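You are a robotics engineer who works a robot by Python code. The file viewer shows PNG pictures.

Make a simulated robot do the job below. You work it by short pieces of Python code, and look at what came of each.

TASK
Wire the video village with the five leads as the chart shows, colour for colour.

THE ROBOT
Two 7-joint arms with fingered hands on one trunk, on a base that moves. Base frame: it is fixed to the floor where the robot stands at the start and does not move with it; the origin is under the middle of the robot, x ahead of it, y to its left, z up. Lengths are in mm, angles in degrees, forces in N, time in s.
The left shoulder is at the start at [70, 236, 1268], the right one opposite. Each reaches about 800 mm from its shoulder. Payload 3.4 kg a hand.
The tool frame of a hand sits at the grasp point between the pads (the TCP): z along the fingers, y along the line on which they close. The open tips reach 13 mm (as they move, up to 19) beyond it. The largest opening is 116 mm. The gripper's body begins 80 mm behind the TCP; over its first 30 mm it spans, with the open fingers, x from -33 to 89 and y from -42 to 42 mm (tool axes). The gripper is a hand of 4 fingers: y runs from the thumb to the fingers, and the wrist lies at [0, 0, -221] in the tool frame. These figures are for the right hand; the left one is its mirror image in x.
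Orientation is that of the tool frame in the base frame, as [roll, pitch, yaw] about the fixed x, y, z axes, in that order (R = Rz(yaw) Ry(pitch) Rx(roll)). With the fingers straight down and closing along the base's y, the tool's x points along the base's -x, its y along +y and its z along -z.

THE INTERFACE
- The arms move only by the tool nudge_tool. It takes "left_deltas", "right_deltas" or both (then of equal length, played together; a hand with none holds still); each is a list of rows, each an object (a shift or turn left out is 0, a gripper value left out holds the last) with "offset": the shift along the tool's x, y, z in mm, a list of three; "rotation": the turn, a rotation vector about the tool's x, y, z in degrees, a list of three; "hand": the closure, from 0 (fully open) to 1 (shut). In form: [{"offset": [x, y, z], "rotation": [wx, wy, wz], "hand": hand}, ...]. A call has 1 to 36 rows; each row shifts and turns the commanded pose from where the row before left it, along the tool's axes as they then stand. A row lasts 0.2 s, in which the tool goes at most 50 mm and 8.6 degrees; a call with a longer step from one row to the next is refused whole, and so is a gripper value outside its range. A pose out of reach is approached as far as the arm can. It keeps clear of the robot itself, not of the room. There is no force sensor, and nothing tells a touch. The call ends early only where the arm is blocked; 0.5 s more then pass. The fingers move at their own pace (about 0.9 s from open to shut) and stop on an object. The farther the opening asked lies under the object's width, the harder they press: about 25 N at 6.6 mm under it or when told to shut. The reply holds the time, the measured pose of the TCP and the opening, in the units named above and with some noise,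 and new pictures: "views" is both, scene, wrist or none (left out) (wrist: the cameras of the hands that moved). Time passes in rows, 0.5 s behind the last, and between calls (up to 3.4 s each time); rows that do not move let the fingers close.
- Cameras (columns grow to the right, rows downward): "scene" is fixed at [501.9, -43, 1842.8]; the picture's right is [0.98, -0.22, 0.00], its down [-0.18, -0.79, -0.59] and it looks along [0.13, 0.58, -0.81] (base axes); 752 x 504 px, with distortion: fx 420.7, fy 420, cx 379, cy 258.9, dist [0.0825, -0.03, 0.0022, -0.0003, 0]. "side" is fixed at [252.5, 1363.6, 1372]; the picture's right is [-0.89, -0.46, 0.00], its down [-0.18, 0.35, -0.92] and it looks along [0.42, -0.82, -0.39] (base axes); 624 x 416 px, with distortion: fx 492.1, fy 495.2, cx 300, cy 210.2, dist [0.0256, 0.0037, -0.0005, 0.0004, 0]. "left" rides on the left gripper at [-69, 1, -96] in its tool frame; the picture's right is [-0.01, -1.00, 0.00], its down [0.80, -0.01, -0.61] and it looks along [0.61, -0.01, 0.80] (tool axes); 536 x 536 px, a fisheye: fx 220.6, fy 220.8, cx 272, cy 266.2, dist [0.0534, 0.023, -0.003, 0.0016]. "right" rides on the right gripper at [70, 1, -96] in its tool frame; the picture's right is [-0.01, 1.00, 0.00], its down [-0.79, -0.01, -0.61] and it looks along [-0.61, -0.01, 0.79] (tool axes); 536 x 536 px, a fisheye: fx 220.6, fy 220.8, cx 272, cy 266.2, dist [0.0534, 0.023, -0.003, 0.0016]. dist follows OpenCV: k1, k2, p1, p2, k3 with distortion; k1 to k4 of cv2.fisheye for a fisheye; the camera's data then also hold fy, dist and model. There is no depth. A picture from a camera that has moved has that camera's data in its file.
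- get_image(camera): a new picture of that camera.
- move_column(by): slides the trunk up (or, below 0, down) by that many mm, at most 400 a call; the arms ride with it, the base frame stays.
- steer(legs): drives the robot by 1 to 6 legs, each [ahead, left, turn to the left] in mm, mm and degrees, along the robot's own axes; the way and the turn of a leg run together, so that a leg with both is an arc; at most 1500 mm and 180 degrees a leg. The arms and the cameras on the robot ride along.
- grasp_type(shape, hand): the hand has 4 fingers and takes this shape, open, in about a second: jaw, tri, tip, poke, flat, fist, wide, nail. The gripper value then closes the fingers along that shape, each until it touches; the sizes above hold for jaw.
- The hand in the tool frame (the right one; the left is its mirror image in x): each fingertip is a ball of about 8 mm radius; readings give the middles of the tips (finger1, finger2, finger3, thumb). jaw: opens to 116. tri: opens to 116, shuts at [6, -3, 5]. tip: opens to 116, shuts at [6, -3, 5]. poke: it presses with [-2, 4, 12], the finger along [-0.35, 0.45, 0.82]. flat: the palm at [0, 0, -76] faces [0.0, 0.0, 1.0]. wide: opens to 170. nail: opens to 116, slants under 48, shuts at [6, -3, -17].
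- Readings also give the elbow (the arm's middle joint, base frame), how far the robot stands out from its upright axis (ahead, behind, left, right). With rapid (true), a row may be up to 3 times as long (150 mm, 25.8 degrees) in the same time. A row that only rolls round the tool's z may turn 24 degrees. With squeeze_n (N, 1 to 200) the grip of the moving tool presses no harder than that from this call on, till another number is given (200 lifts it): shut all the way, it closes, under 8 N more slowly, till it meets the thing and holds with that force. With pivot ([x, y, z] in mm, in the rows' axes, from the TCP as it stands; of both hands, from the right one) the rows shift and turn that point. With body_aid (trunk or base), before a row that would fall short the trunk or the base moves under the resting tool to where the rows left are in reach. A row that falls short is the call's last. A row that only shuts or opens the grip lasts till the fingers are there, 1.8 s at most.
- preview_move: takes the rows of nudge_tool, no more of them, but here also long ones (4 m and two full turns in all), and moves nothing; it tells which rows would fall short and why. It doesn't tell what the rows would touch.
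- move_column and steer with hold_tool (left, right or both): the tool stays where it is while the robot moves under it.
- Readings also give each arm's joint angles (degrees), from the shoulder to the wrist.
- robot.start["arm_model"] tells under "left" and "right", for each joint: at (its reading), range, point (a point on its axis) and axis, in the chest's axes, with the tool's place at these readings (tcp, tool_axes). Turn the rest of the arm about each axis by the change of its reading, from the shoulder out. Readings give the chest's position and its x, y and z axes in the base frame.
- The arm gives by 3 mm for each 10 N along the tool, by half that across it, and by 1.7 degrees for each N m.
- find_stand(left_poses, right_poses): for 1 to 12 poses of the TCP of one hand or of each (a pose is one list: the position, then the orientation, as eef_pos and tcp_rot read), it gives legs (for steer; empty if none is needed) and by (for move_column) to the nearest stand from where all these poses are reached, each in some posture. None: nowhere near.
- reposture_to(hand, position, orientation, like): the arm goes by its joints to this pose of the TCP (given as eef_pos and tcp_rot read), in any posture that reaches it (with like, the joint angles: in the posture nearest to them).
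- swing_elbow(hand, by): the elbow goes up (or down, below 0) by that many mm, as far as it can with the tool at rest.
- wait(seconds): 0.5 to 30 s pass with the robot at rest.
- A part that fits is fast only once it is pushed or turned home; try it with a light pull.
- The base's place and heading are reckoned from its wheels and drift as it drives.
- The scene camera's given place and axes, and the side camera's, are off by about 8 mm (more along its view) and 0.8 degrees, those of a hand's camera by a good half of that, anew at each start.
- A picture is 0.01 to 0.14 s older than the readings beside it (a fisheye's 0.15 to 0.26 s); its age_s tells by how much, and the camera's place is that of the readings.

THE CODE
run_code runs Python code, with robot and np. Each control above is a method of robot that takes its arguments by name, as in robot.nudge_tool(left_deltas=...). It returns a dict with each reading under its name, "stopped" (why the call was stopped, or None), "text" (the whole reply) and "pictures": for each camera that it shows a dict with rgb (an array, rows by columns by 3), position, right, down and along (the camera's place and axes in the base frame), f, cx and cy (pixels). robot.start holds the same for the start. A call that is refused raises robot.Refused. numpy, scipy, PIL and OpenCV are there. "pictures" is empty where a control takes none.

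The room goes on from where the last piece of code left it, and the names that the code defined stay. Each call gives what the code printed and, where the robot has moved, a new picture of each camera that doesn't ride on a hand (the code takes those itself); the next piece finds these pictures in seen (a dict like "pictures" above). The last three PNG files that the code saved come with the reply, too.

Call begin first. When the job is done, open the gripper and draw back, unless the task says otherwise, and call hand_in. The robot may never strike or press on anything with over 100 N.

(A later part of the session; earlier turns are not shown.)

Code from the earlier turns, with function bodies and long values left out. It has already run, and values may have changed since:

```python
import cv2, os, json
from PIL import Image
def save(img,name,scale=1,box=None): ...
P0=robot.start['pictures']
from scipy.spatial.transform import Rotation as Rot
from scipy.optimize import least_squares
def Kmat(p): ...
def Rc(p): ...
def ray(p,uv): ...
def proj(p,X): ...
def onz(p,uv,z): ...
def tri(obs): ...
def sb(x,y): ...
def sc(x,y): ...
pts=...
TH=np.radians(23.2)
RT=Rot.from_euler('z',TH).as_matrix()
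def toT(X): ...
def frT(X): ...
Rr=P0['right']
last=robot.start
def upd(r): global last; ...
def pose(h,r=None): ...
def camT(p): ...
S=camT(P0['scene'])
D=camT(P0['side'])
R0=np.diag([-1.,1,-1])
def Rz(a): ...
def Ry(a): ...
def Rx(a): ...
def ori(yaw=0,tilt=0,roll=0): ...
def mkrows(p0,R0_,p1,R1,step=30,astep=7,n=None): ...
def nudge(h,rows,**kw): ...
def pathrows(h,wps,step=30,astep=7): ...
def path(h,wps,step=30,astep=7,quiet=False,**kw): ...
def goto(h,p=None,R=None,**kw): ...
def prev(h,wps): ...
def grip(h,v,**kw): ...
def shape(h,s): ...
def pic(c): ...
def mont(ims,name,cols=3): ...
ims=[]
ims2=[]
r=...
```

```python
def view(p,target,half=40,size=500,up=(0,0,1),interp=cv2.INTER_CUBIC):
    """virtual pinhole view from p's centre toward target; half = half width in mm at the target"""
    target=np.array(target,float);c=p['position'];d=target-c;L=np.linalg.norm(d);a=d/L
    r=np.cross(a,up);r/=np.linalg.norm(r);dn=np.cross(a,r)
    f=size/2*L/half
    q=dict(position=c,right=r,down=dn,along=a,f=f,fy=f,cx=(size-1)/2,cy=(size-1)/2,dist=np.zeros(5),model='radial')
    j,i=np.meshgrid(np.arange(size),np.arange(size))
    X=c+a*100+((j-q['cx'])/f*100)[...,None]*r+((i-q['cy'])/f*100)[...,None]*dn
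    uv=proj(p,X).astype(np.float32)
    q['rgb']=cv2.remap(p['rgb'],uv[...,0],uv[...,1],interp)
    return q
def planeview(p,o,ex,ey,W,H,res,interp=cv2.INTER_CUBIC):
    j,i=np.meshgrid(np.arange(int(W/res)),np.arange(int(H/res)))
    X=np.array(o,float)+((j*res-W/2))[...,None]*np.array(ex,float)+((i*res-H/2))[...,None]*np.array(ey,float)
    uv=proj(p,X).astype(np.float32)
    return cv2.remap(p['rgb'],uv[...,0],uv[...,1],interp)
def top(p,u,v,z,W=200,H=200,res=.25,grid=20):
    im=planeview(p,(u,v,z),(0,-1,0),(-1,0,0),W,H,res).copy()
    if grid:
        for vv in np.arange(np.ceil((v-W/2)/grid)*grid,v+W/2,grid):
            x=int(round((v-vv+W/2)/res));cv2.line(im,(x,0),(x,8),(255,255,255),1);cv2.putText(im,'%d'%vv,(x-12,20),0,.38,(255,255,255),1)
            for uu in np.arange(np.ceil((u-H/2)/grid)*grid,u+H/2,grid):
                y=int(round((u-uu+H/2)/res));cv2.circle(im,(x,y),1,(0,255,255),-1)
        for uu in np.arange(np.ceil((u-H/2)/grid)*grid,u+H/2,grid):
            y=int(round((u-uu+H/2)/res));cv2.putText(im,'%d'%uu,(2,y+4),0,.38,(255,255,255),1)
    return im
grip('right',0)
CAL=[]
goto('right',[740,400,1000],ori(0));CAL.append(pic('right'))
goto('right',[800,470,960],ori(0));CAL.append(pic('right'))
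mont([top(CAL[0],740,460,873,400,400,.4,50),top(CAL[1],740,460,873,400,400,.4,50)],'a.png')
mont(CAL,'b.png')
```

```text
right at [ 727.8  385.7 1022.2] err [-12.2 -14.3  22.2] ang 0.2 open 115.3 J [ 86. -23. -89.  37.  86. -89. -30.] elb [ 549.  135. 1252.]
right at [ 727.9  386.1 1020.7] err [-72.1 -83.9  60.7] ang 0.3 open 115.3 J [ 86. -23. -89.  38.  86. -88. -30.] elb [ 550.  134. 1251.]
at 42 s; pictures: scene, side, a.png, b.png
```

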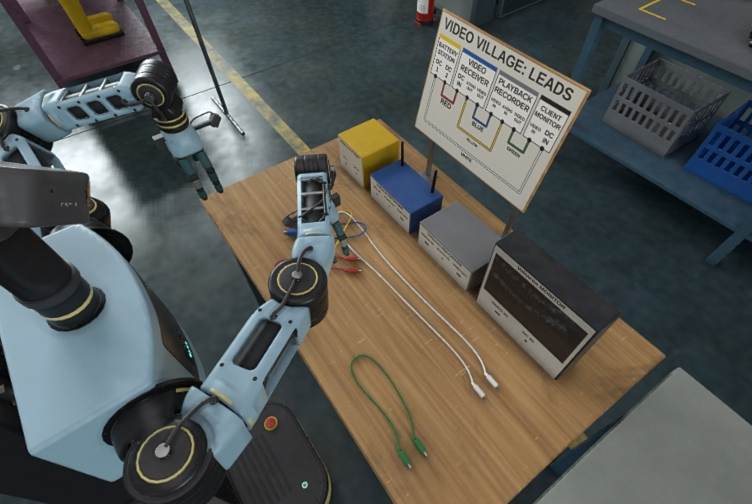

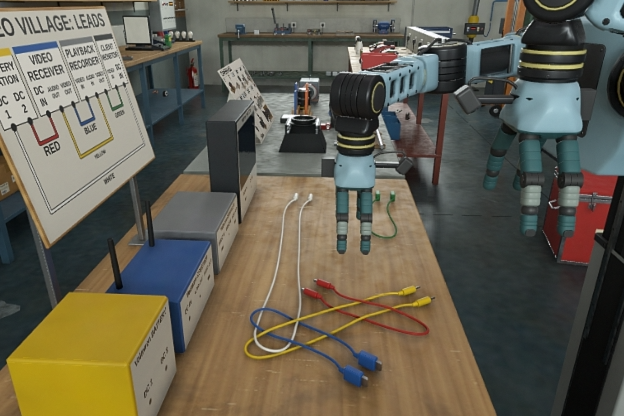

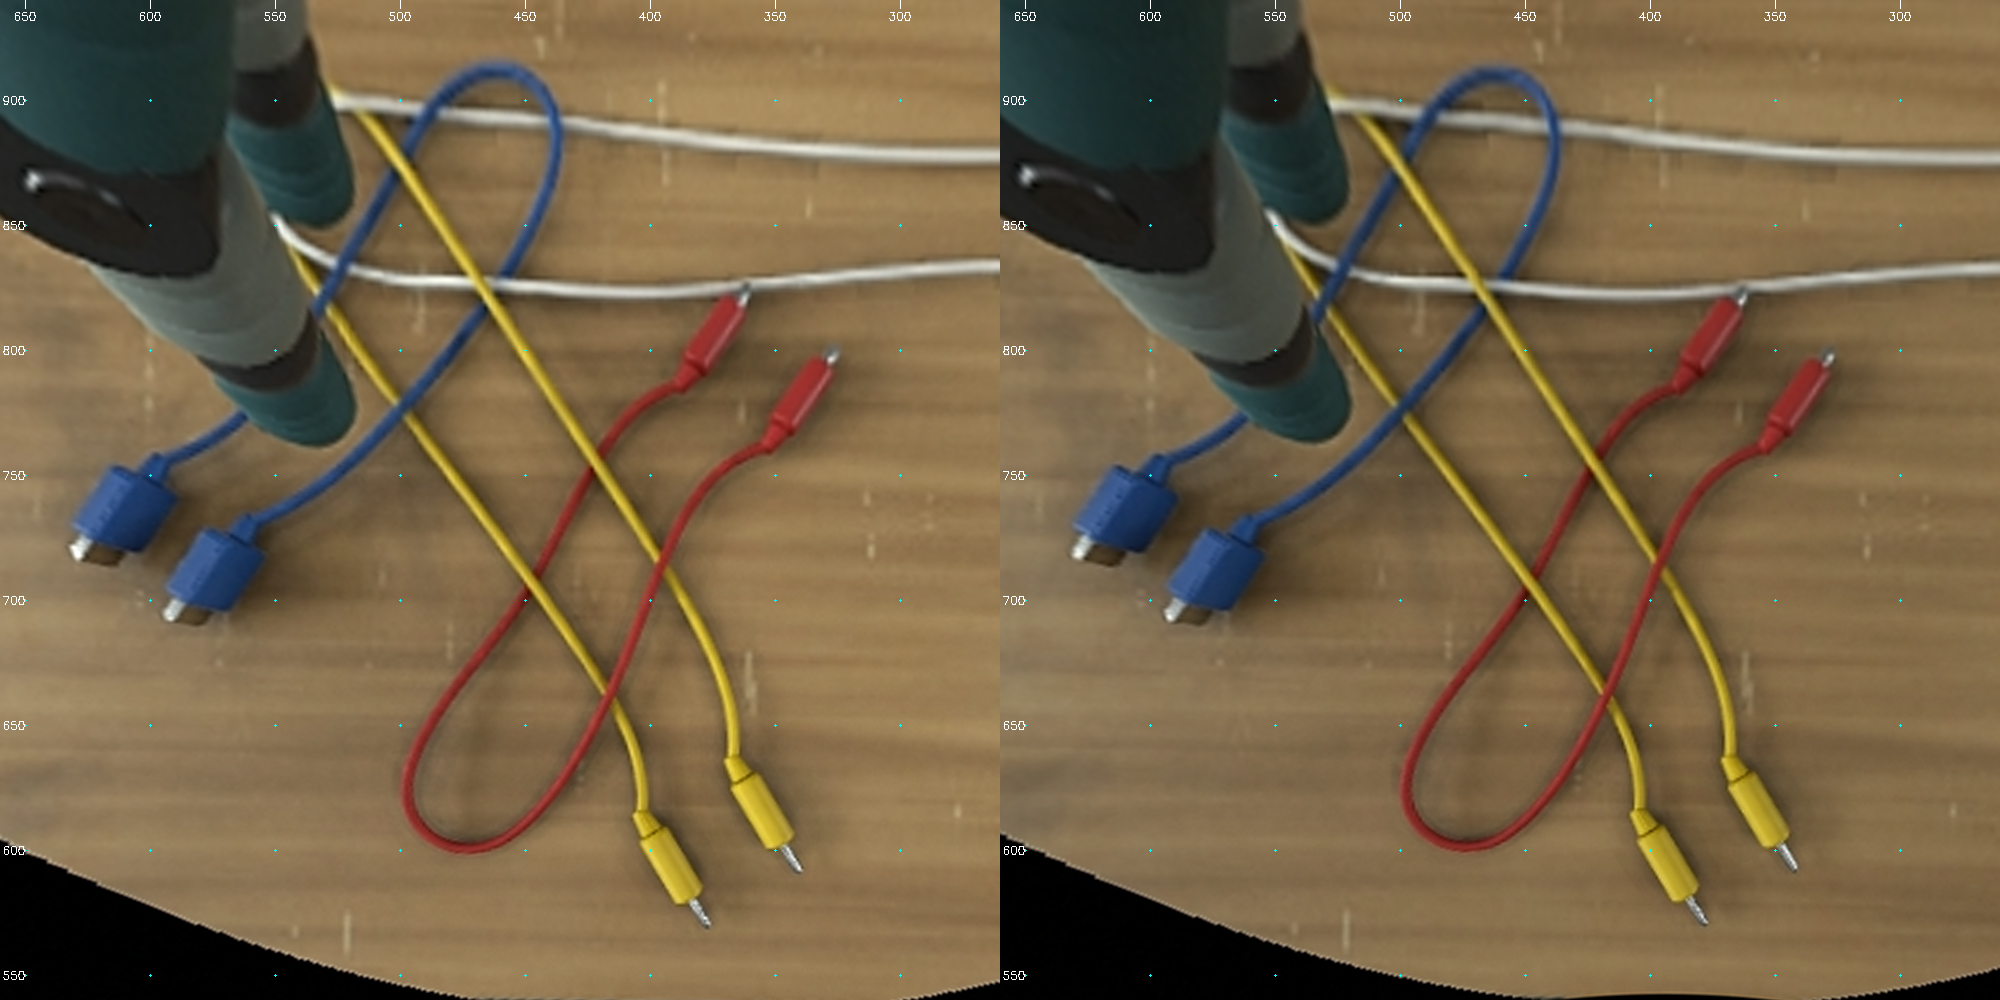

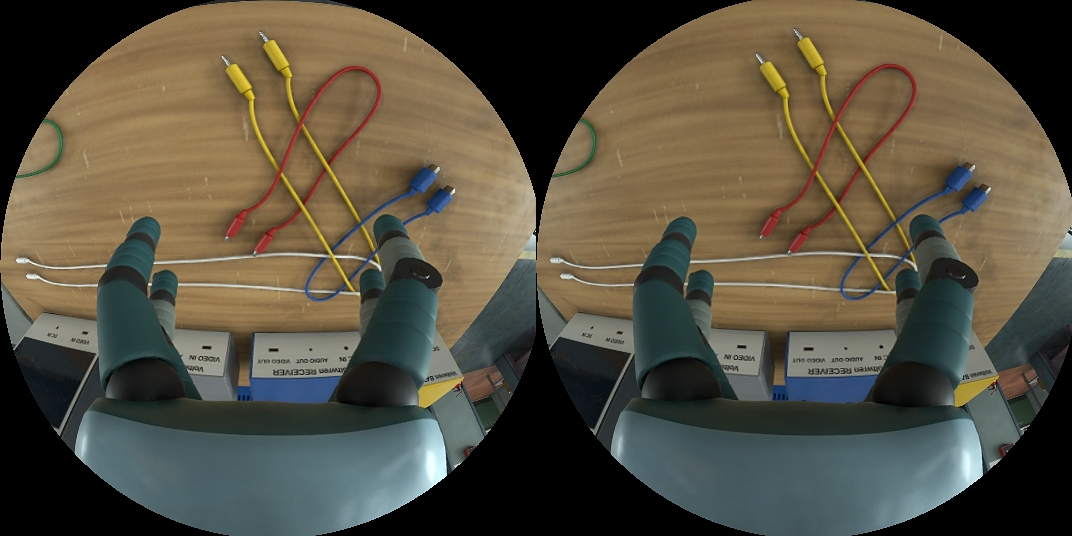

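```python
AM=robot.start['arm_model']
def fk(h,q,full=False):
    m=AM[h];R=np.eye(3);t=np.zeros(3);P=[]
    for i in range(7):
        a=np.array(m['axis'][i]);a=a/np.linalg.norm(a);p=np.array(m['point'][i])
        P.append(R@p+t)
        Ri=Rot.from_rotvec(a*np.radians(q[i]-m['at'][i])).as_matrix()
        t=t+R@(p-Ri@p);R=R@Ri
    pos=R@np.array(m['tcp'])+t;Rt=R@np.array(m['tool_axes']).T
    return (pos,Rt,np.array(P)) if full else (pos,Rt)
def chest(r=None):
    r=r or last
    return toT(r['chest position']),RT.T@np.array(r['chest axes']).T
c,Cx=chest()
for h in('left','right'):
    p,R=fk(h,last[h+'_joint angles']);print(c+Cx@p,pose(h)[0],np.abs(Cx@R-pose(h)[1]).max())
def ik(h,p,R,c,q0,margin=6,w=0.02):
    rg=np.array(AM[h]['range']);lo=rg[:,0]+margin;hi=rg[:,1]-margin
    q0=np.clip(q0,lo+.1,hi-.1)
    def f(q):
        a,B=fk(h,q)
        return np.r_[a+c-p,3*Rot.from_matrix(B.T@R).as_rotvec(degrees=True),w*(q-q0)]
    s=least_squares(f,q0,bounds=(lo,hi),max_nfev=60)
    return s.x,np.linalg.norm(s.fun[:6])
print(c)
goto('right',[690,300,1100],ori(0))
pl=pic('left');save(pl,'a.png',2)
```

```text
[ 544.5  608.6 1167.4] [ 547.6  610.1 1165.8] 0.0022561321526303533
[ 724.1  386.4 1022.6] [ 727.9  386.1 1020.7] 0.0013815528907399838
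[ 242.3  240.2 1270.5]
right at [ 692.9  301.  1100.6] err [2.9 1.  0.6] ang 0.3 open 115.3 J [ 92.   3. -83.  78.  90. -97. -15.] elb [ 587.   15. 1287.]
at 44 s; pictures: scene, side, a.png
```

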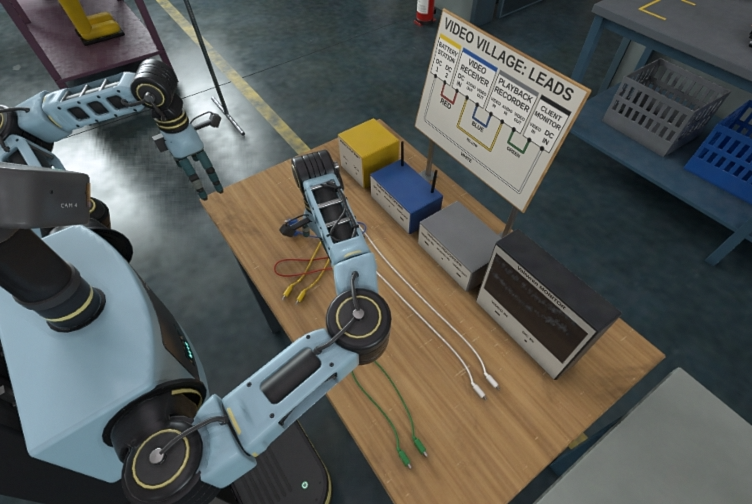

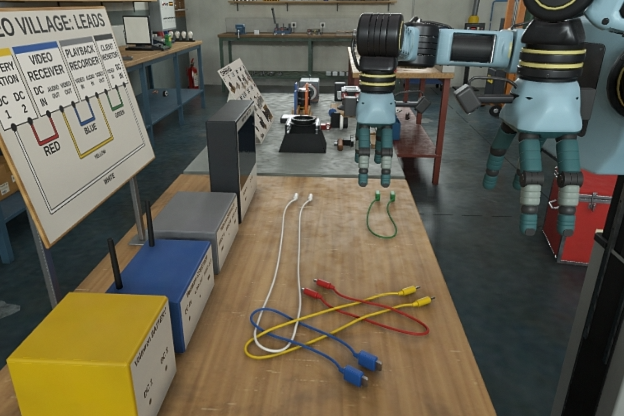

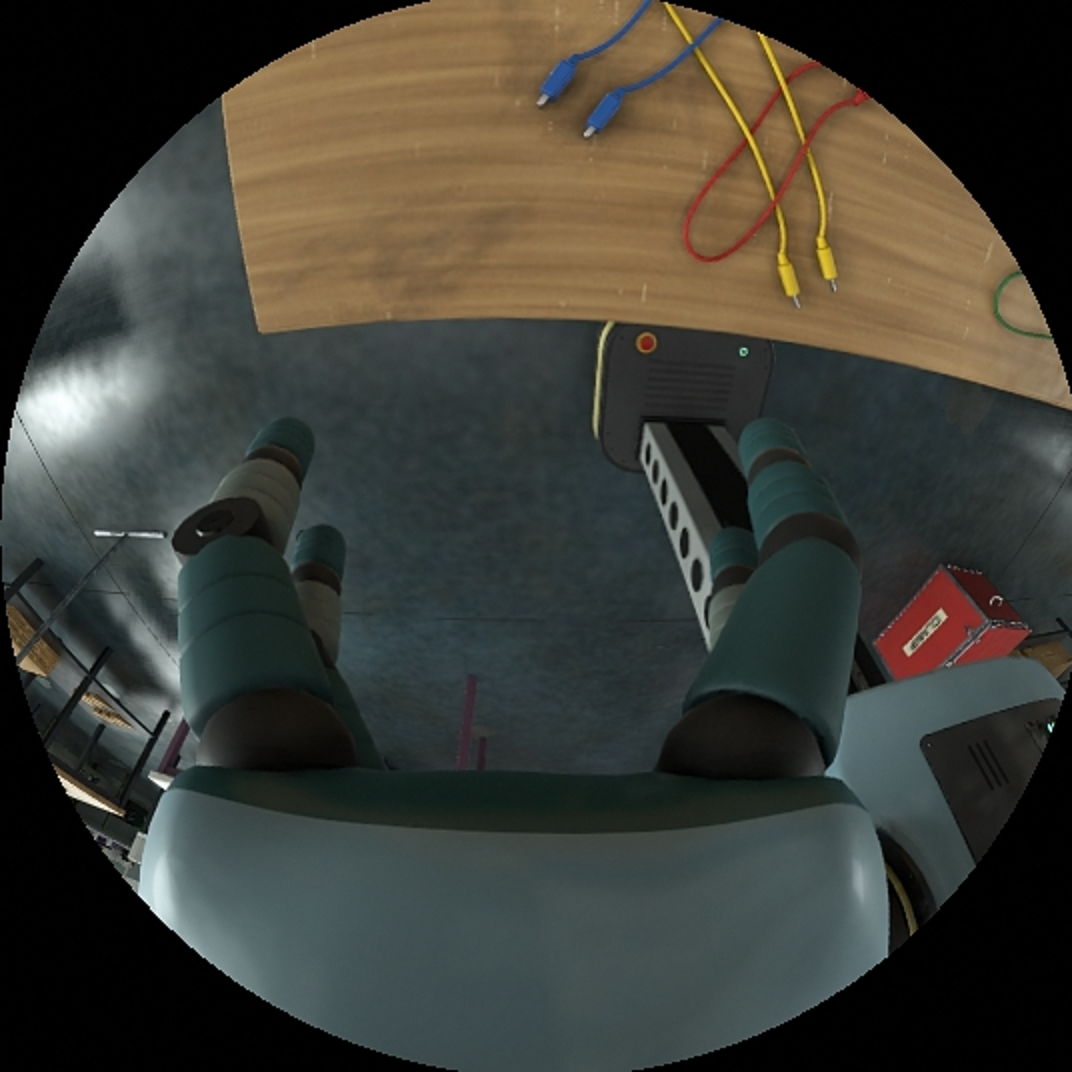

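```python
for z in (200,250,300): print(z,onz(pl,(322,211),z),onz(pl,(360,212),z))
Dn=camT(seen['side'])
d=ray(Dn,(572,380));print(Dn['position']+d*((310-Dn['position'][1])/d[1]))
d=ray(Dn,(600,175));print(Dn['position']+d*((380-Dn['position'][1])/d[1]))
r=upd(robot.steer(legs=[[200,60,0]]));print(chest()[0],r['robot x, y, heading'])
```

```text
200 [170.1 341.2 200. ] [175.5 128.8 200. ]
250 [191.2 353.8 250. ] [196.3 151.4 250. ]
300 [212.3 366.5 300. ] [217.1 174.  300. ]
[265.  310.  648.9]
[ 348.   380.  1114.7]
[ 445.3  297.2 1271.1] [291.2, 446.3, 22.8]
at 46 s; pictures: scene, side
```

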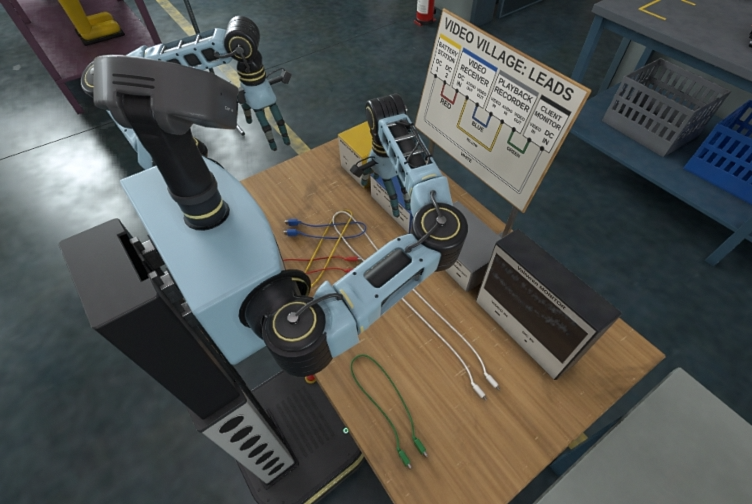

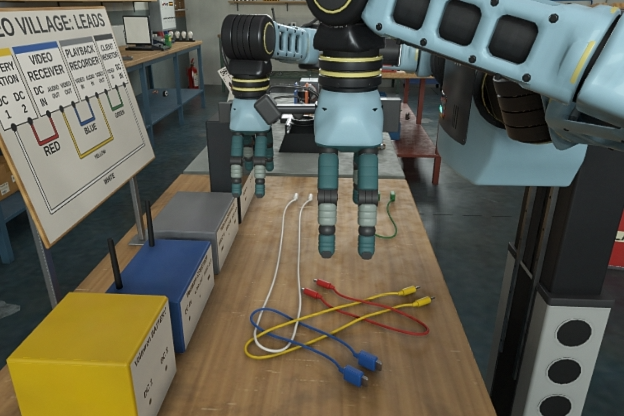

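```python
CAL=[]
W=[([820,300,1020],ori(0)),([790,330,950],ori(0)),([780,330,930],ori(35)),([760,300,950],ori(-45)),([760,250,980],ori(-90)),([800,200,940],ori(0,0,0)),([850,200,950],ori(0,25)),([920,220,935],ori(0,45)),([930,282,925],ori(0,45)),([920,340,935],ori(15,45)),([930,150,925],ori(0,45)),([930,10,925],ori(0,45)),([930,-110,925],ori(0,45)),([800,-60,950],ori(0,10))]
prev('right',W[:7])
for p,R in W:
    r=goto('right',p,R)
    if np.linalg.norm(pose('right')[0]-p)>8: break
    CAL.append(pic('right'))
```

```text
every row is in reach
right fingertips at the last pose, as now bent (base frame): [[661.0, 573.0, 938.0], [693.0, 587.0, 954.0], [745.0, 465.0, 953.0], [714.0, 452.0, 937.0]]
right at [ 821.5  298.5 1020.8] err [ 1.5 -1.5  0.8] ang 0.4 open 115.3 J [ 83.  19. -88. 107.  83. -91.  -3.] elb [ 776.   -4. 1240.]
right at [789.4 331.2 948.4] err [-0.6  1.2 -1.6] ang 0.2 open 115.3 J [ 78.  12. -96. 104.  76. -84.   3.] elb [ 774.   28. 1207.]
right at [778.1 331.6 931.1] err [-1.9  1.6  1.1] ang 0.1 open 115.3 J [  78.   12. -100.  105.   75.  -81.  -30.] elb [ 776.   26. 1207.]
right at [761.1 297.1 949.4] err [ 1.1 -2.9 -0.6] ang 0.3 open 115.3 J [ 73.  20. -94. 115.  71. -88.  51.] elb [ 764.   -9. 1189.]
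right at [757.5 250.9 981. ] err [-2.5  0.9  1. ] ang 0.4 open 115.3 J [ 72.  30. -87. 125.  73. -94.  94.] elb [ 749.  -54. 1189.]
right at [803.  200.6 939.6] err [ 3.   0.6 -0.4] ang 0.3 open 115.3 J [ 75.  39. -96. 120.  72. -82.  -8.] elb [ 730.  -92. 1210.]
right at [847.2 198.6 949.3] err [-2.8 -1.4 -0.7] ang 0.3 open 115.3 J [  77.   40. -103.  128.   43.  -80.    5.] elb [ 728.  -98. 1214.]
right at [921.7 220.8 934.5] err [ 1.7  0.8 -0.5] ang 0.6 open 115.3 J [  73.   32. -108.  117.   18.  -79.   13.] elb [ 742.  -69. 1190.]
right at [928.8 283.5 927.9] err [-1.2  1.5  2.9] ang 0.4 open 115.3 J [  71.   20. -106.  107.   19.  -81.   13.] elb [ 757.   -8. 1177.]
right at [918.9 337.1 933.8] err [-1.1 -2.9 -1.2] ang 0.4 open 115.3 J [  73.   17. -107.  106.   20.  -72.    4.] elb [ 764.    5. 1181.]
right at [930.7 151.7 923.6] err [ 0.7  1.7 -1.4] ang 0.5 open 115.3 J [  73.   46. -111.  120.   14.  -69.   10.] elb [ 708. -122. 1202.]
right at [931.3  10.7 927.5] err [1.3 0.7 2.5] ang 0.4 open 115.3 J [  78.   73. -115.  124.   11.  -49.   -0.] elb [ 610. -192. 1236.]
right at [ 928.3 -109.2  923.9] err [-1.7  0.8 -1.1] ang 0.4 open 115.3 J [  78.   88. -114.  114.   19.  -27.  -16.] elb [ 540. -215. 1253.]
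right at [798.4 -61.7 950.4] err [-1.6 -1.7  0.4] ang 0.4 open 115.3 J [  81.   94. -103.  131.   69.  -66.  -50.] elb [ 513. -213. 1261.]
at 71 s; pictures: scene, side
```

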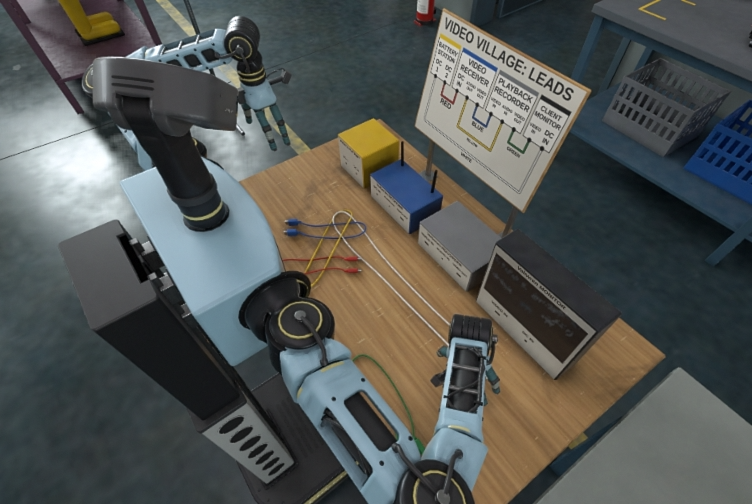

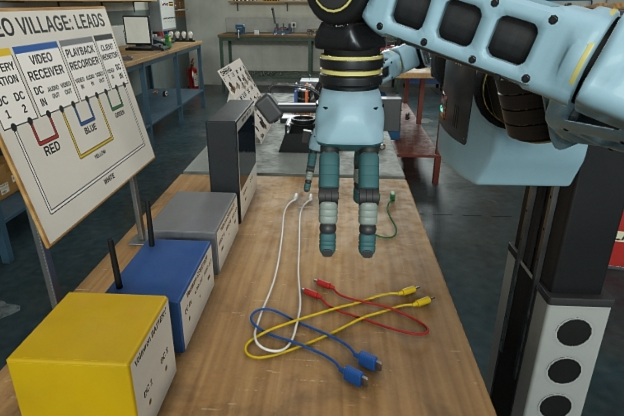

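```python
np.set_printoptions(precision=2,suppress=True,linewidth=150)
for i in range(5):
    upd(robot.wait(seconds=.5));print(pose('right')[0],last['right_tcp_rot'],chest()[0])
def panel(p,v,z=912,W=200,H=80,res=.2,u=985): return planeview(p,(u,v,z),(0,-1,0),(0,0,-1),W,H,res)
mont([panel(CAL[9],400),panel(CAL[8],250),panel(CAL[10],150),panel(CAL[11],10),panel(CAL[12],-110),panel(CAL[7],220)],'a.png',2)
mont([CAL[8],CAL[12],CAL[13]],'b.png',3)
```

```text
[798.08 -61.58 950.5 ] [-179.8, 9.8, -156.4] [ 442.26  294.71 1271.3 ]
[797.95 -61.63 950.5 ] [-179.8, 9.8, -156.4] [ 442.13  294.65 1271.3 ]
[797.97 -62.08 949.7 ] [-179.8, 9.8, -156.4] [ 442.13  294.65 1271.3 ]
[798.11 -62.02 949.7 ] [-179.8, 9.8, -156.4] [ 442.26  294.71 1271.3 ]
[798.2  -62.06 949.7 ] [-179.8, 9.8, -156.4] [ 442.35  294.67 1271.3 ]
at 74 s; pictures: scene, side, a.png, b.png
```

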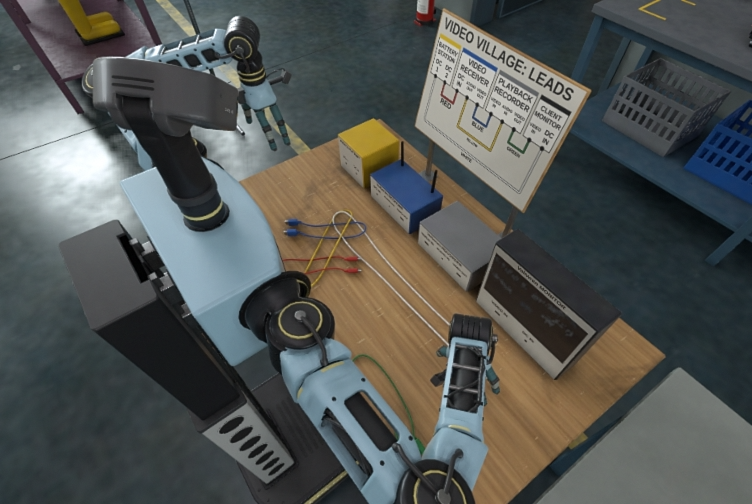

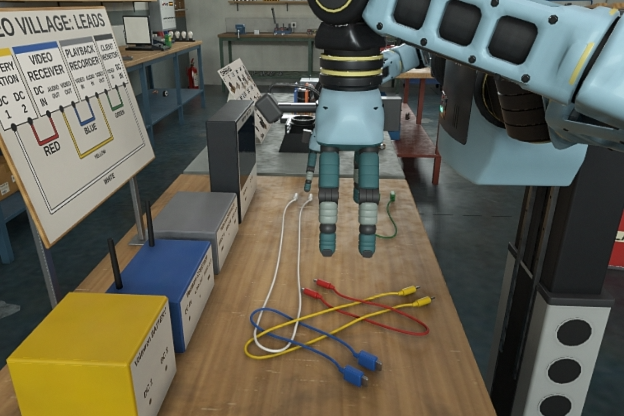

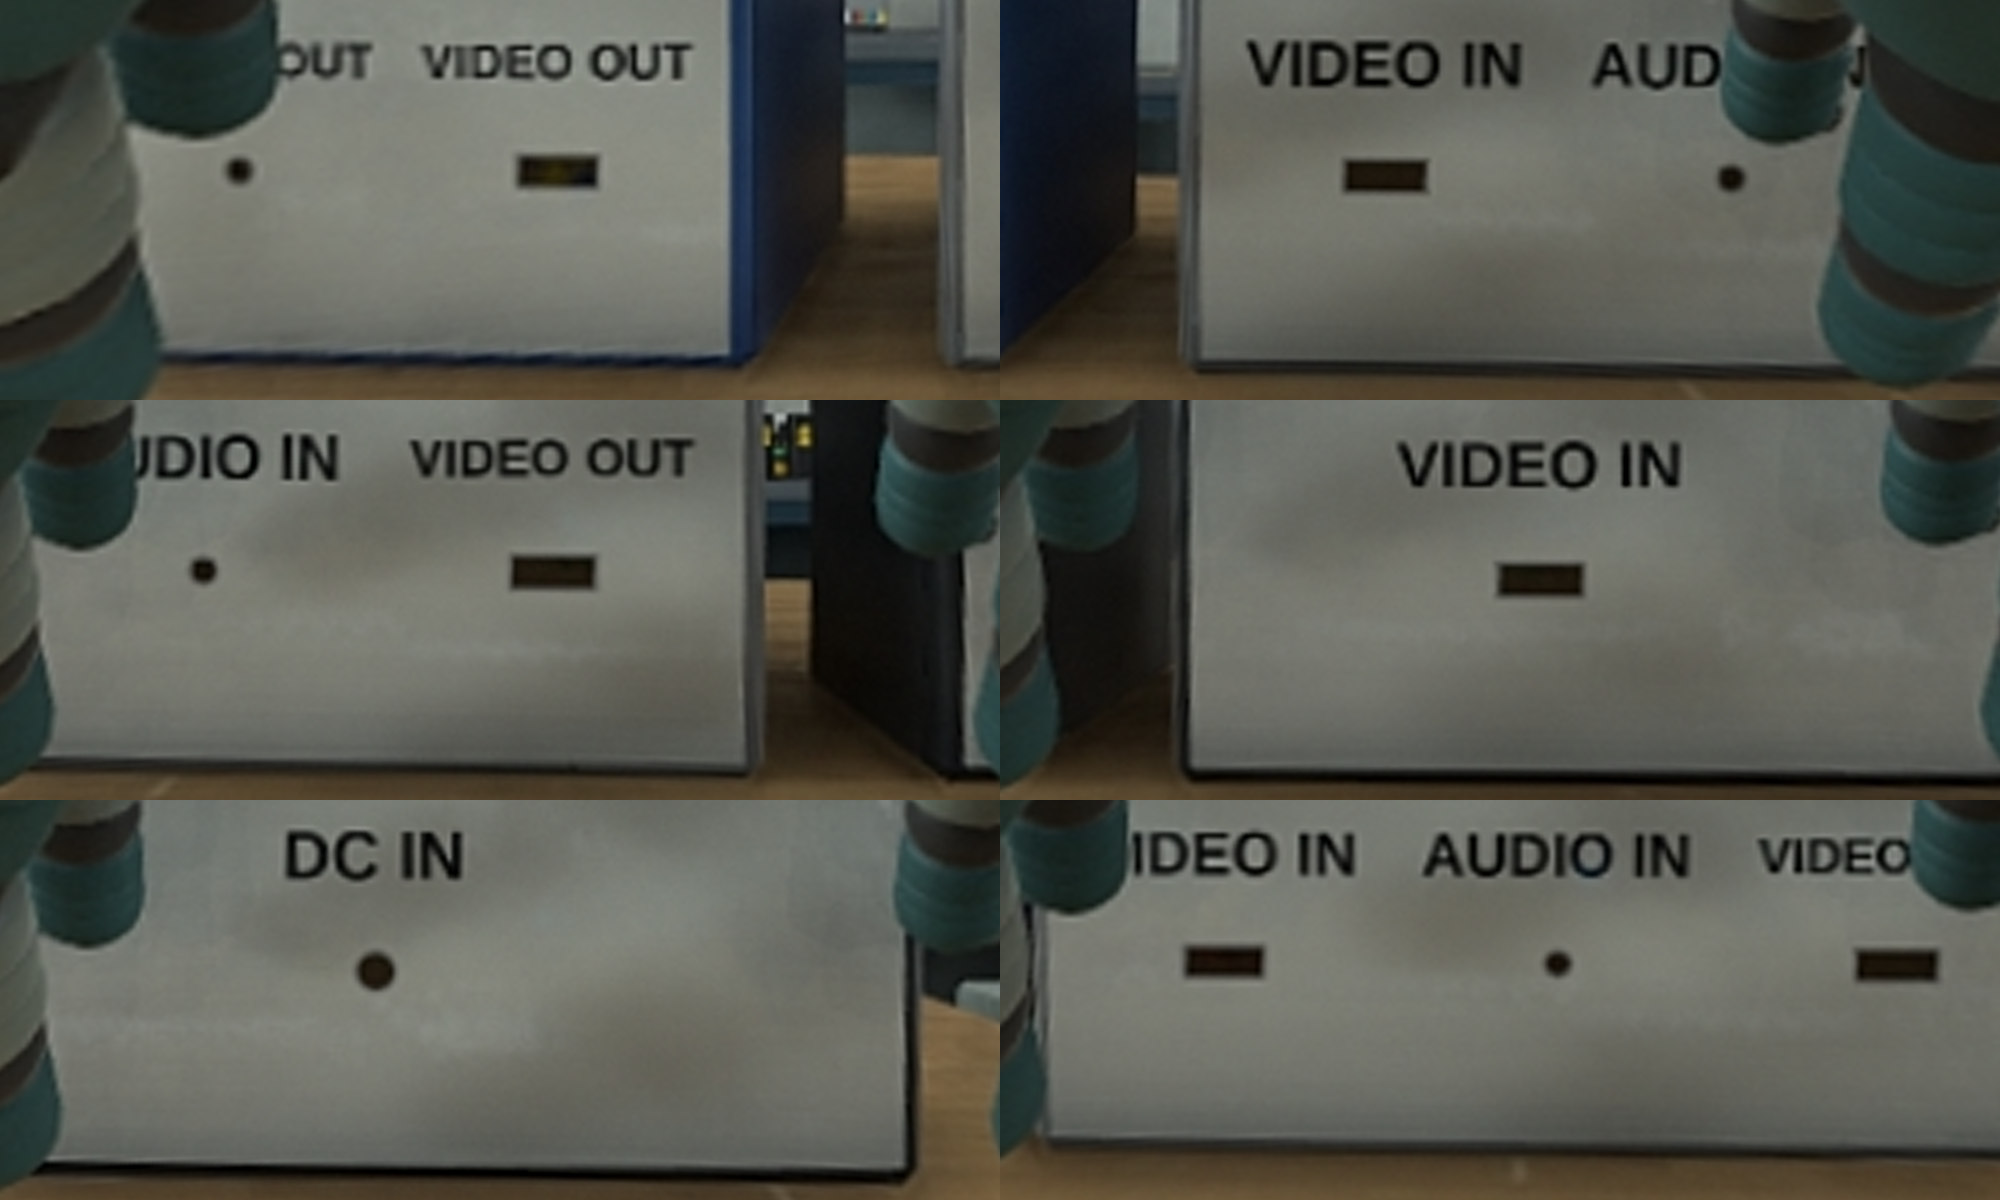

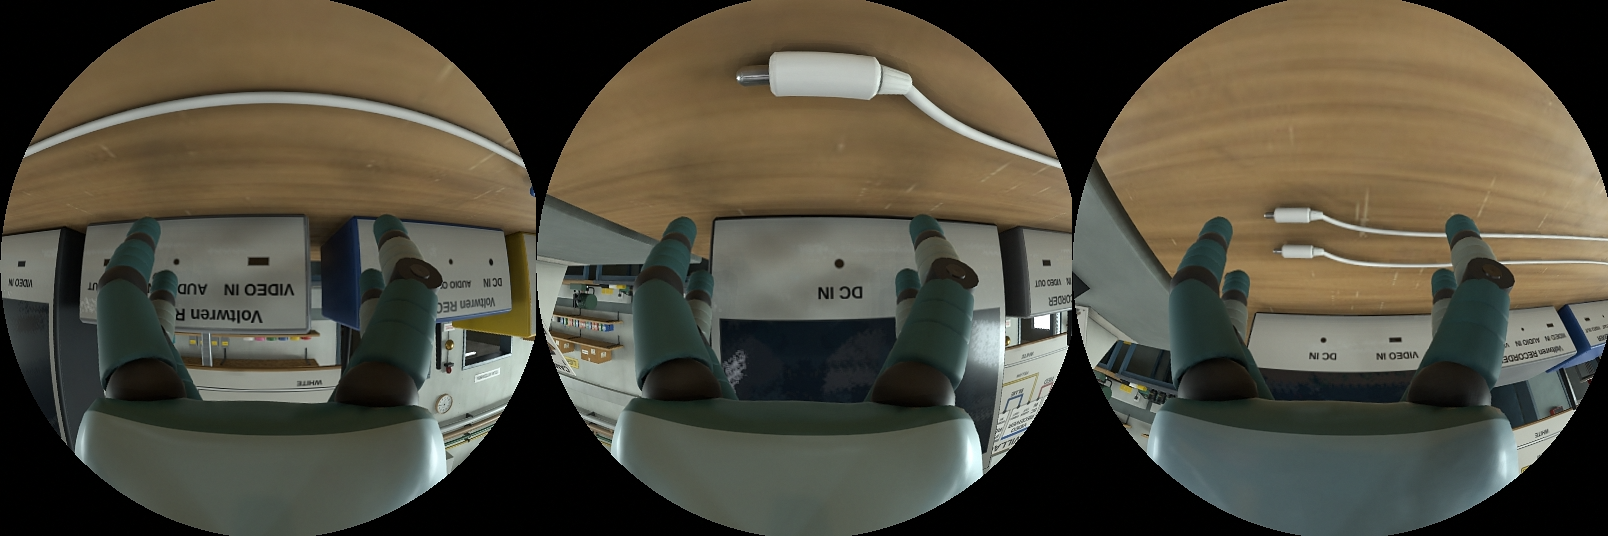

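```python
def tool_cam(p):
    pp,R=p['pose'];return R.T@(p['position']-pp),R.T@Rc(p)
tc=[tool_cam(p) for p in CAL];print(np.array([t[0] for t in tc]).mean(0),np.array([t[0] for t in tc]).std(0))
NOM={'right':(np.array([t[0] for t in tc]).mean(0),Rot.from_matrix([t[1] for t in tc]).mean().as_matrix())}
HE={'right':np.zeros(6),'left':np.zeros(6)}
def recam(p,he=None,dp=None):
    h=p['name'];he=HE[h] if he is None else he
    pp,R=p['pose']
    if dp is not None: pp=pp+dp[:3];R=Rot.from_rotvec(dp[3:],degrees=True).as_matrix()@R
    t,Rn=NOM[h];M=R@Rot.from_rotvec(he[3:6],degrees=True).as_matrix()@Rn
    q=dict(p);q['position']=pp+R@(t+he[:3]);q['right'],q['down'],q['along']=M.T
    return q
# mask of the open hand
MASK=np.zeros((536,536),np.uint8);cv2.circle(MASK,(268,268),258,255,-1)
for poly in ([(125,205),(172,205),(190,270),(190,350),(215,400),(85,400),(88,270)],[(365,205),(405,205),(450,270),(445,400),(320,400),(350,340),(350,265)],[(0,392),(536,392),(536,536),(0,536)]):
    cv2.fillPoly(MASK,[np.array(poly)],0)
def rect(p,o,ex,ey,W,H,res):
    j,i=np.meshgrid(np.arange(int(W/res)),np.arange(int(H/res)))
    X=np.array(o,float)+((j*res-W/2))[...,None]*np.array(ex,float)+((i*res-H/2))[...,None]*np.array(ey,float)
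    uv=proj(p,X).astype(np.float32)
    rgb=cv2.remap(p['rgb'],uv[...,0],uv[...,1],cv2.INTER_CUBIC)
    m=cv2.remap(MASK,uv[...,0],uv[...,1],cv2.INTER_NEAREST)>0
    d=X-p['position'];L=np.linalg.norm(d,axis=-1);n=np.cross(ex,ey)
    gs=L/220/np.maximum(np.abs(d@n)/L,1e-3)
    return rgb,m,gs,X
def tracks(ims,o,ex,ey,W,H,res=.5,ps=20,sr=24,gmax=1.6,wood=True,N=500):
    Rs=[]
    for p in ims:
        rgb,m,gs,X=rect(p,o,ex,ey,W,H,res)
        g=np.log(cv2.cvtColor(rgb,cv2.COLOR_RGB2GRAY).astype(np.float32)+10)
        g=cv2.GaussianBlur(g,(0,0),1.3)-cv2.GaussianBlur(g,(0,0),6)
        m=m&(gs<gmax)
        if wood:
            hsv=cv2.cvtColor(rgb,cv2.COLOR_RGB2HSV);m&=(hsv[...,0]>11)&(hsv[...,0]<24)&(hsv[...,1]>60)&(hsv[...,1]<170)
        m=cv2.erode(m.astype(np.uint8),np.ones((2*ps+9,2*ps+9),np.uint8),borderValue=0)
        Rs.append((g,m,gs))
    T=[];used=np.zeros(Rs[0][0].shape,np.uint8)
    for a,(g,m,gs) in enumerate(Rs):
        cs=cv2.goodFeaturesToTrack(g,60,.05,25,mask=(m*(1-used)).astype(np.uint8),blockSize=9)
        if cs is None: continue
        for x,y in cs.reshape(-1,2).astype(int):
            t=g[y-ps:y+ps+1,x-ps:x+ps+1];ob=[(a,proj(ims[a],X[y,x]))]
            for b,(g2,m2,_) in enumerate(Rs):
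                if b==a or not m2[y,x]: continue
                y0,x0=y-ps-sr,x-ps-sr
                if y0<0 or x0<0 or y+ps+sr>=g.shape[0] or x+ps+sr>=g.shape[1]: continue
                c=cv2.matchTemplate(g2[y0:y+ps+sr+1,x0:x+ps+sr+1],t,cv2.TM_CCOEFF_NORMED)
                _,mx,_,(i,j)=cv2.minMaxLoc(c)
                if mx<.78 or min(i,j)<1 or max(i,j)>=2*sr: continue
                dx=.5*(c[j,i-1]-c[j,i+1])/(c[j,i-1]-2*mx+c[j,i+1]);dy=.5*(c[j-1,i]-c[j+1,i])/(c[j-1,i]-2*mx+c[j+1,i])
                ob.append((b,proj(ims[b],X[y,x]+res*((i+dx-sr)*np.array(ex)+(j+dy-sr)*np.array(ey)))))
            if len(ob)>=2: T.append((X[y,x].copy(),ob));cv2.circle(used,(int(x),int(y)),20,1,-1)
    return T
ZT=876
ims=[recam(p) for p in CAL]
T1=tracks(ims,(760,150,ZT),(0,-1,0),(-1,0,0),800,420)
T2=tracks(ims,(985,150,925),(0,-1,0),(0,0,-1),700,110,wood=False,ps=14)
print(len(T1),len(T2),np.bincount([b for X,ob in T1+T2 for b,_ in ob]))
```

```text
[ 70.24   1.2  -95.23] [0.83 0.94 0.65]
203 52 [131 107 107  97 142 107  80  42  46  56  29   9   5  17]
at 74 s; pictures: none, as the robot has not moved
```

```python
NOM['right']=(np.array([70.,1,-96]),NOM['right'][1])
print(NOM['right'][1].T)
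def campose(p):
    t,Rn=NOM[p['name']];R=Rc(p)@Rn.T;return p['position']-R@t,R
def BA(CAL,T,use='cam',sp=.3,sa=.05,verbose=True):
    base=[dict(p,pose=campose(p)) if use=='cam' else p for p in CAL]
    n=len(CAL);X0=np.array([t[0] for t in T])
    obs=[(k,b,uv) for k,(X,ob) in enumerate(T) for b,uv in ob]
    K=np.array([o[0] for o in obs]);B=np.array([o[1] for o in obs]);UV=np.array([o[2] for o in obs])
    def f(x):
        he=x[:6];dp=x[6:6+6*n].reshape(n,6);X=x[6+6*n:].reshape(-1,3);r=np.zeros((len(obs),2))
        for b in range(n):
            m=B==b
            if m.any(): r[m]=proj(recam(base[b],he,dp[b]),X[K[m]])-UV[m]
        return np.r_[r.ravel()/.3,(dp/np.array([sp]*3+[sa]*3)).ravel(),he/np.array([6,6,6,.7,.7,.7]),((X-X0)/30).ravel()]
    from scipy.sparse import lil_matrix
    nx=6+6*n+3*len(T);Sp=lil_matrix((2*len(obs)+6*n+6+3*len(T),nx))
    for i,(k,b,_) in enumerate(obs):
        Sp[2*i:2*i+2,:6]=1;Sp[2*i:2*i+2,6+6*b:12+6*b]=1;Sp[2*i:2*i+2,6+6*n+3*k:9+6*n+3*k]=1
    o=2*len(obs)
    for i in range(6*n): Sp[o+i,6+i]=1
    for i in range(6): Sp[o+6*n+i,i]=1
    for i in range(3*len(T)): Sp[o+6*n+6+i,6+6*n+i]=1
    from scipy.optimize._numdiff import approx_derivative,group_columns
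    from scipy.sparse.linalg import spsolve
    import scipy.sparse as sps
    Sp=Sp.tocsc();gr=group_columns(Sp)
    x=np.r_[np.zeros(6+6*n),X0.ravel()]
    for it in range(15):
        r=f(x);J=approx_derivative(f,x,method='2-point',abs_step=1e-4,sparsity=(Sp,gr))
        w=np.ones(len(r));e=np.linalg.norm(r[:o].reshape(-1,2),axis=1);w[:o]=np.repeat(1/(1+(e/(1.5 if it>3 else 8))**2),2)
        Hh=(J.T@sps.diags(w)@J).tocsc();x=x-spsolve(Hh,J.T@(w*r))
    r=f(x);e=np.linalg.norm(r[:o].reshape(-1,2),axis=1)*.3
    dp=x[6:6+6*n].reshape(n,6);X=x[6+6*n:].reshape(-1,3)
    if verbose: print(use,'he',x[:6],'sd',np.sqrt(np.diag(np.linalg.inv(Hh.toarray()))[:6]),'med px',np.median(e),'dp rms',np.sqrt((dp**2).mean(0)))
    return x[:6],dp,X
for use in('cam','tcp'):
    he,dp,X=BA(CAL,T1+T2,use,sp=.6,sa=.15)
    print(np.percentile(X[:len(T1),2],[25,50,75]),np.percentile(X[len(T1):,0],[25,50,75]));print(dp)
```

```text
[[-0.01  1.    0.  ]
 [-0.79 -0.01 -0.61]
 [-0.61 -0.01  0.79]]
cam he [-0.02  2.8  -0.37 -0.11  0.12 -0.04] sd [0.4  0.41 0.58 0.08 0.09 0.08] med px 0.10612316831077151 dp rms [1.18 0.82 0.53 0.07 0.16 0.44]
[878.74 879.16 879.37] [975.47 976.22 978.4 ]
[[-1.14  0.25  0.51  0.07 -0.15  0.1 ]
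 [ 0.43 -0.82  0.27 -0.08  0.02  0.22]
 [ 0.2   1.61  0.31  0.03 -0.19 -1.55]
 [ 0.01 -0.34  0.61  0.09 -0.07  0.16]
 [ 0.91 -0.14 -0.    0.05  0.06  0.31]
 [-0.34  0.01 -0.34 -0.08 -0.1   0.17]
 [-0.3  -0.48 -1.16 -0.06  0.42  0.04]
 [-3.47 -1.65 -0.86 -0.09  0.22  0.18]
 [ 0.07 -0.83  0.78 -0.14 -0.24  0.1 ]
 [ 1.35  0.89 -0.05 -0.   -0.06  0.12]
 [ 1.54  1.26 -0.5  -0.08  0.04  0.15]
 [ 0.21 -0.03  0.16 -0.01  0.    0.01]
 [ 0.   -0.17 -0.   -0.    0.   -0.01]
 [ 0.79  0.11  0.02  0.03 -0.04 -0.11]]
tcp he [ 0.11  2.2   0.17 -0.17  0.03 -0.02] sd [0.4  0.41 0.58 0.08 0.09 0.08] med px 0.10514933603936505 dp rms [1.27 0.85 0.69 0.07 0.15 0.42]
[879.15 879.47 879.68] [975.91 976.44 978.07]
[[-0.72  0.44  0.85  0.12 -0.1   0.12]
 [ 0.81 -0.29  0.99 -0.13 -0.09  0.12]
 [ 0.34 -0.2   0.63 -0.03 -0.17 -1.47]
 [-0.34 -0.15  0.55  0.03 -0.12  0.08]
 [ 0.06 -0.83 -0.26  0.04 -0.01  0.41]
 [-0.92  0.18 -0.54 -0.03 -0.08  0.15]
 [ 0.75  0.12 -0.8  -0.04  0.35  0.01]
 [-3.5  -1.73 -1.21 -0.06  0.24  0.22]
 [ 1.24 -0.63 -0.44 -0.1  -0.18  0.12]
 [ 0.67  1.08 -0.13 -0.1  -0.11  0.  ]
 [ 1.82  1.8   0.76 -0.07  0.05  0.17]
 [-1.12  0.73 -0.84 -0.06 -0.02  0.05]
 [ 0.13 -0.81  0.49  0.02 -0.02 -0.04]
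 [ 1.01  0.02 -0.35  0.01  0.06 -0.08]]
at 74 s; pictures: none, as the robot has not moved
```

```python
HE['right']=np.array([0,2.6,-.2,-.13,.08,-.03]);ZT=879.3;UP=976.3
R0h={'right':R0,'left':np.diag([1.,-1,-1])};SG={'right':-1,'left':1}
def oh(h,yaw=0,tilt=0,roll=0): return Rz(yaw)@Rx(roll)@Ry(-tilt)@R0h[h]
def ypr(h,R=None):
    R=pose(h)[1] if R is None else R
    a=Rot.from_matrix(R@R0h[h].T).as_euler('ZXY',degrees=True);return np.array([a[0],-a[2],a[1]])
def snap(c,w=.6):
    if w: upd(robot.wait(seconds=w))
    p=pic(c)
    if c in('left','right'):
        if c in NOM:
            p['tcp']=p['pose'];p['pose']=campose(p);p=recam(p)
    return p
pl=pic('left');t,Rn=tool_cam(pl);print(t,Rn.T)
Rl0=tool_cam(dict(camT(P0['left']),pose=pose('left',robot.start)))[1];print(Rl0.T)
NOM['left']=(np.array([-69.,1,-96]),Rot.from_matrix([Rn,Rl0]).mean().as_matrix())
print(pose('left')[0],ypr('left'))
W=[([760,660,1100],oh('left',-120)),([770,650,1050],oh('left',-60)),([790,620,1020],oh('left',0))]
prev('left',W)
path('left',W)
```

```text
[-69.92  -1.38 -94.92] [[-0.01 -1.    0.  ]
 [ 0.79 -0.01 -0.61]
 [ 0.61 -0.    0.79]]
[[-0.01 -1.    0.  ]
 [ 0.8  -0.01 -0.61]
 [ 0.61 -0.01  0.8 ]]
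[ 750.79  665.77 1165.9 ] [179.7   0.1   0. ]
every row is in reach
left fingertips at the last pose, as now bent (base frame): [[489.0, 812.0, 1015.0], [524.0, 827.0, 1015.0], [473.0, 948.0, 1015.0], [438.0, 933.0, 1015.0]]
left at [ 787.59  619.64 1020.9 ] err [-2.41 -0.36  0.9 ] ang 0.3 open 116.2 J [ 48.  90. -54. 132. -94.  86. 132.] elb [ 544.  803. 1266.]
at 80 s; pictures: scene, side
```

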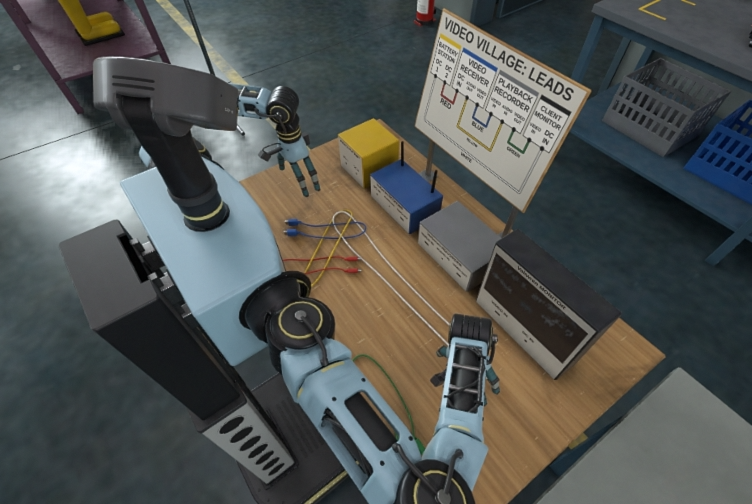

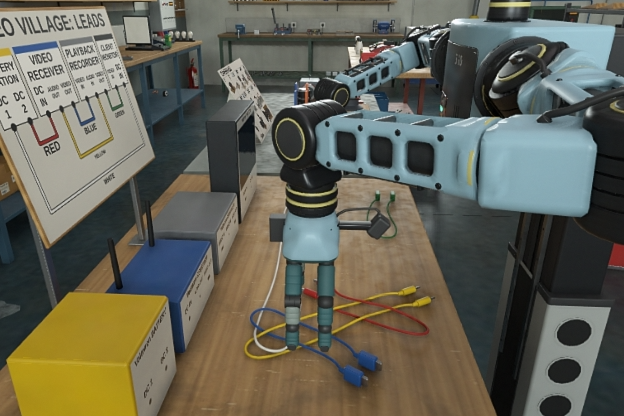

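```python
upd(robot.wait(seconds=.6));sd=pic('side');pL,RL=pose('left')
im=planeview(sd,pL+RL@[0,0,-130],RL[:,0],RL[:,2],260,320,.33).copy()
for x in range(-120,121,20):
    cv2.putText(im,str(x),(int((x+130)/.33)-10,12),0,.4,(255,255,0),1)
    for z in range(-280,21,20): cv2.circle(im,(int((x+130)/.33),int((z+130+160)/.33)),1,(255,255,0),-1)
for z in range(-280,21,20): cv2.putText(im,str(z),(0,int((z+290)/.33)),0,.4,(255,255,0),1)
save(im,'a.png')
CL=[snap('left')]
W=[([810,560,960],oh('left',0)),([790,570,950],oh('left',-40)),([770,600,950],oh('left',-90)),([750,600,950],oh('left',-150)),([760,520,980],oh('left',-100)),([800,450,950],oh('left',-20)),([850,480,950],oh('left',0,25)),([925,480,930],oh('left',0,45)),([925,400,930],oh('left',0,45)),([920,560,935],oh('left',10,45)),([925,660,930],oh('left',0,45)),([850,660,950],oh('left',0,20))]
for p,R in W:
    r=goto('left',p,R)
    if np.linalg.norm(pose('left')[0]-p)>8: break
    CL.append(snap('left'));print('   cam-tcp',CL[-1]['pose'][0]-CL[-1]['tcp'][0])
```

```text
left at [809.26 561.29 960.8 ] err [-0.74  1.29  0.8 ] ang 0.4 open 116.2 J [  52.   74.  -66.  128. -106.   86.  143.] elb [ 604.  785. 1213.]
   cam-tcp [-1.63 -0.6   1.82]
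left at [791.8  569.31 947.7 ] err [ 1.8  -0.69 -2.3 ] ang 0.3 open 116.2 J [  50.   78.  -68.  130. -108.   82.  102.] elb [ 586.  791. 1218.]
   cam-tcp [-1.73 -0.41  0.41]
left at [770.46 598.7  948.9 ] err [ 0.46 -1.3  -1.1 ] ang 0.1 open 116.2 J [  48.   87.  -68.  134. -106.   77.   48.] elb [ 551.  803. 1247.]
   cam-tcp [-0.3   0.93  1.13]
left at [750.13 600.01 950.1 ] err [0.13 0.01 0.1 ] ang 0.3 open 116.2 J [  45.   90.  -67.  138. -106.   76.  -10.] elb [ 541.  804. 1256.]
   cam-tcp [ 0.93 -1.64  0.74]
left at [759.07 520.35 981.4 ] err [-0.93  0.35  1.4 ] ang 0.1 open 116.2 J [  52.   73.  -66.  140. -107.   89.   55.] elb [ 602.  781. 1212.]
   cam-tcp [ 0.14 -2.46 -0.58]
left at [799.01 448.29 949.  ] err [-0.99 -1.71 -1.  ] ang 0.6 open 116.2 J [  47.   50.  -65.  126. -116.   98.  139.] elb [ 668.  721. 1144.]
   cam-tcp [ 0.79 -0.13 -0.45]
left at [852.39 482.2  951.2 ] err [2.39 2.2  1.2 ] ang 0.1 open 116.2 J [  39.   61.  -64.  135. -144.   83.  160.] elb [ 620.  753. 1156.]
   cam-tcp [-1.16 -1.44  0.3 ]
left at [912.29 479.81 934.3 ] err [-12.71  -0.19   4.3 ] ang 3.9 open 116.2 J [  53.   60.  -86.  128. -164.   70.  172.] elb [ 644.  754. 1170.]
at 100 s; pictures: scene, side, a.png
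```

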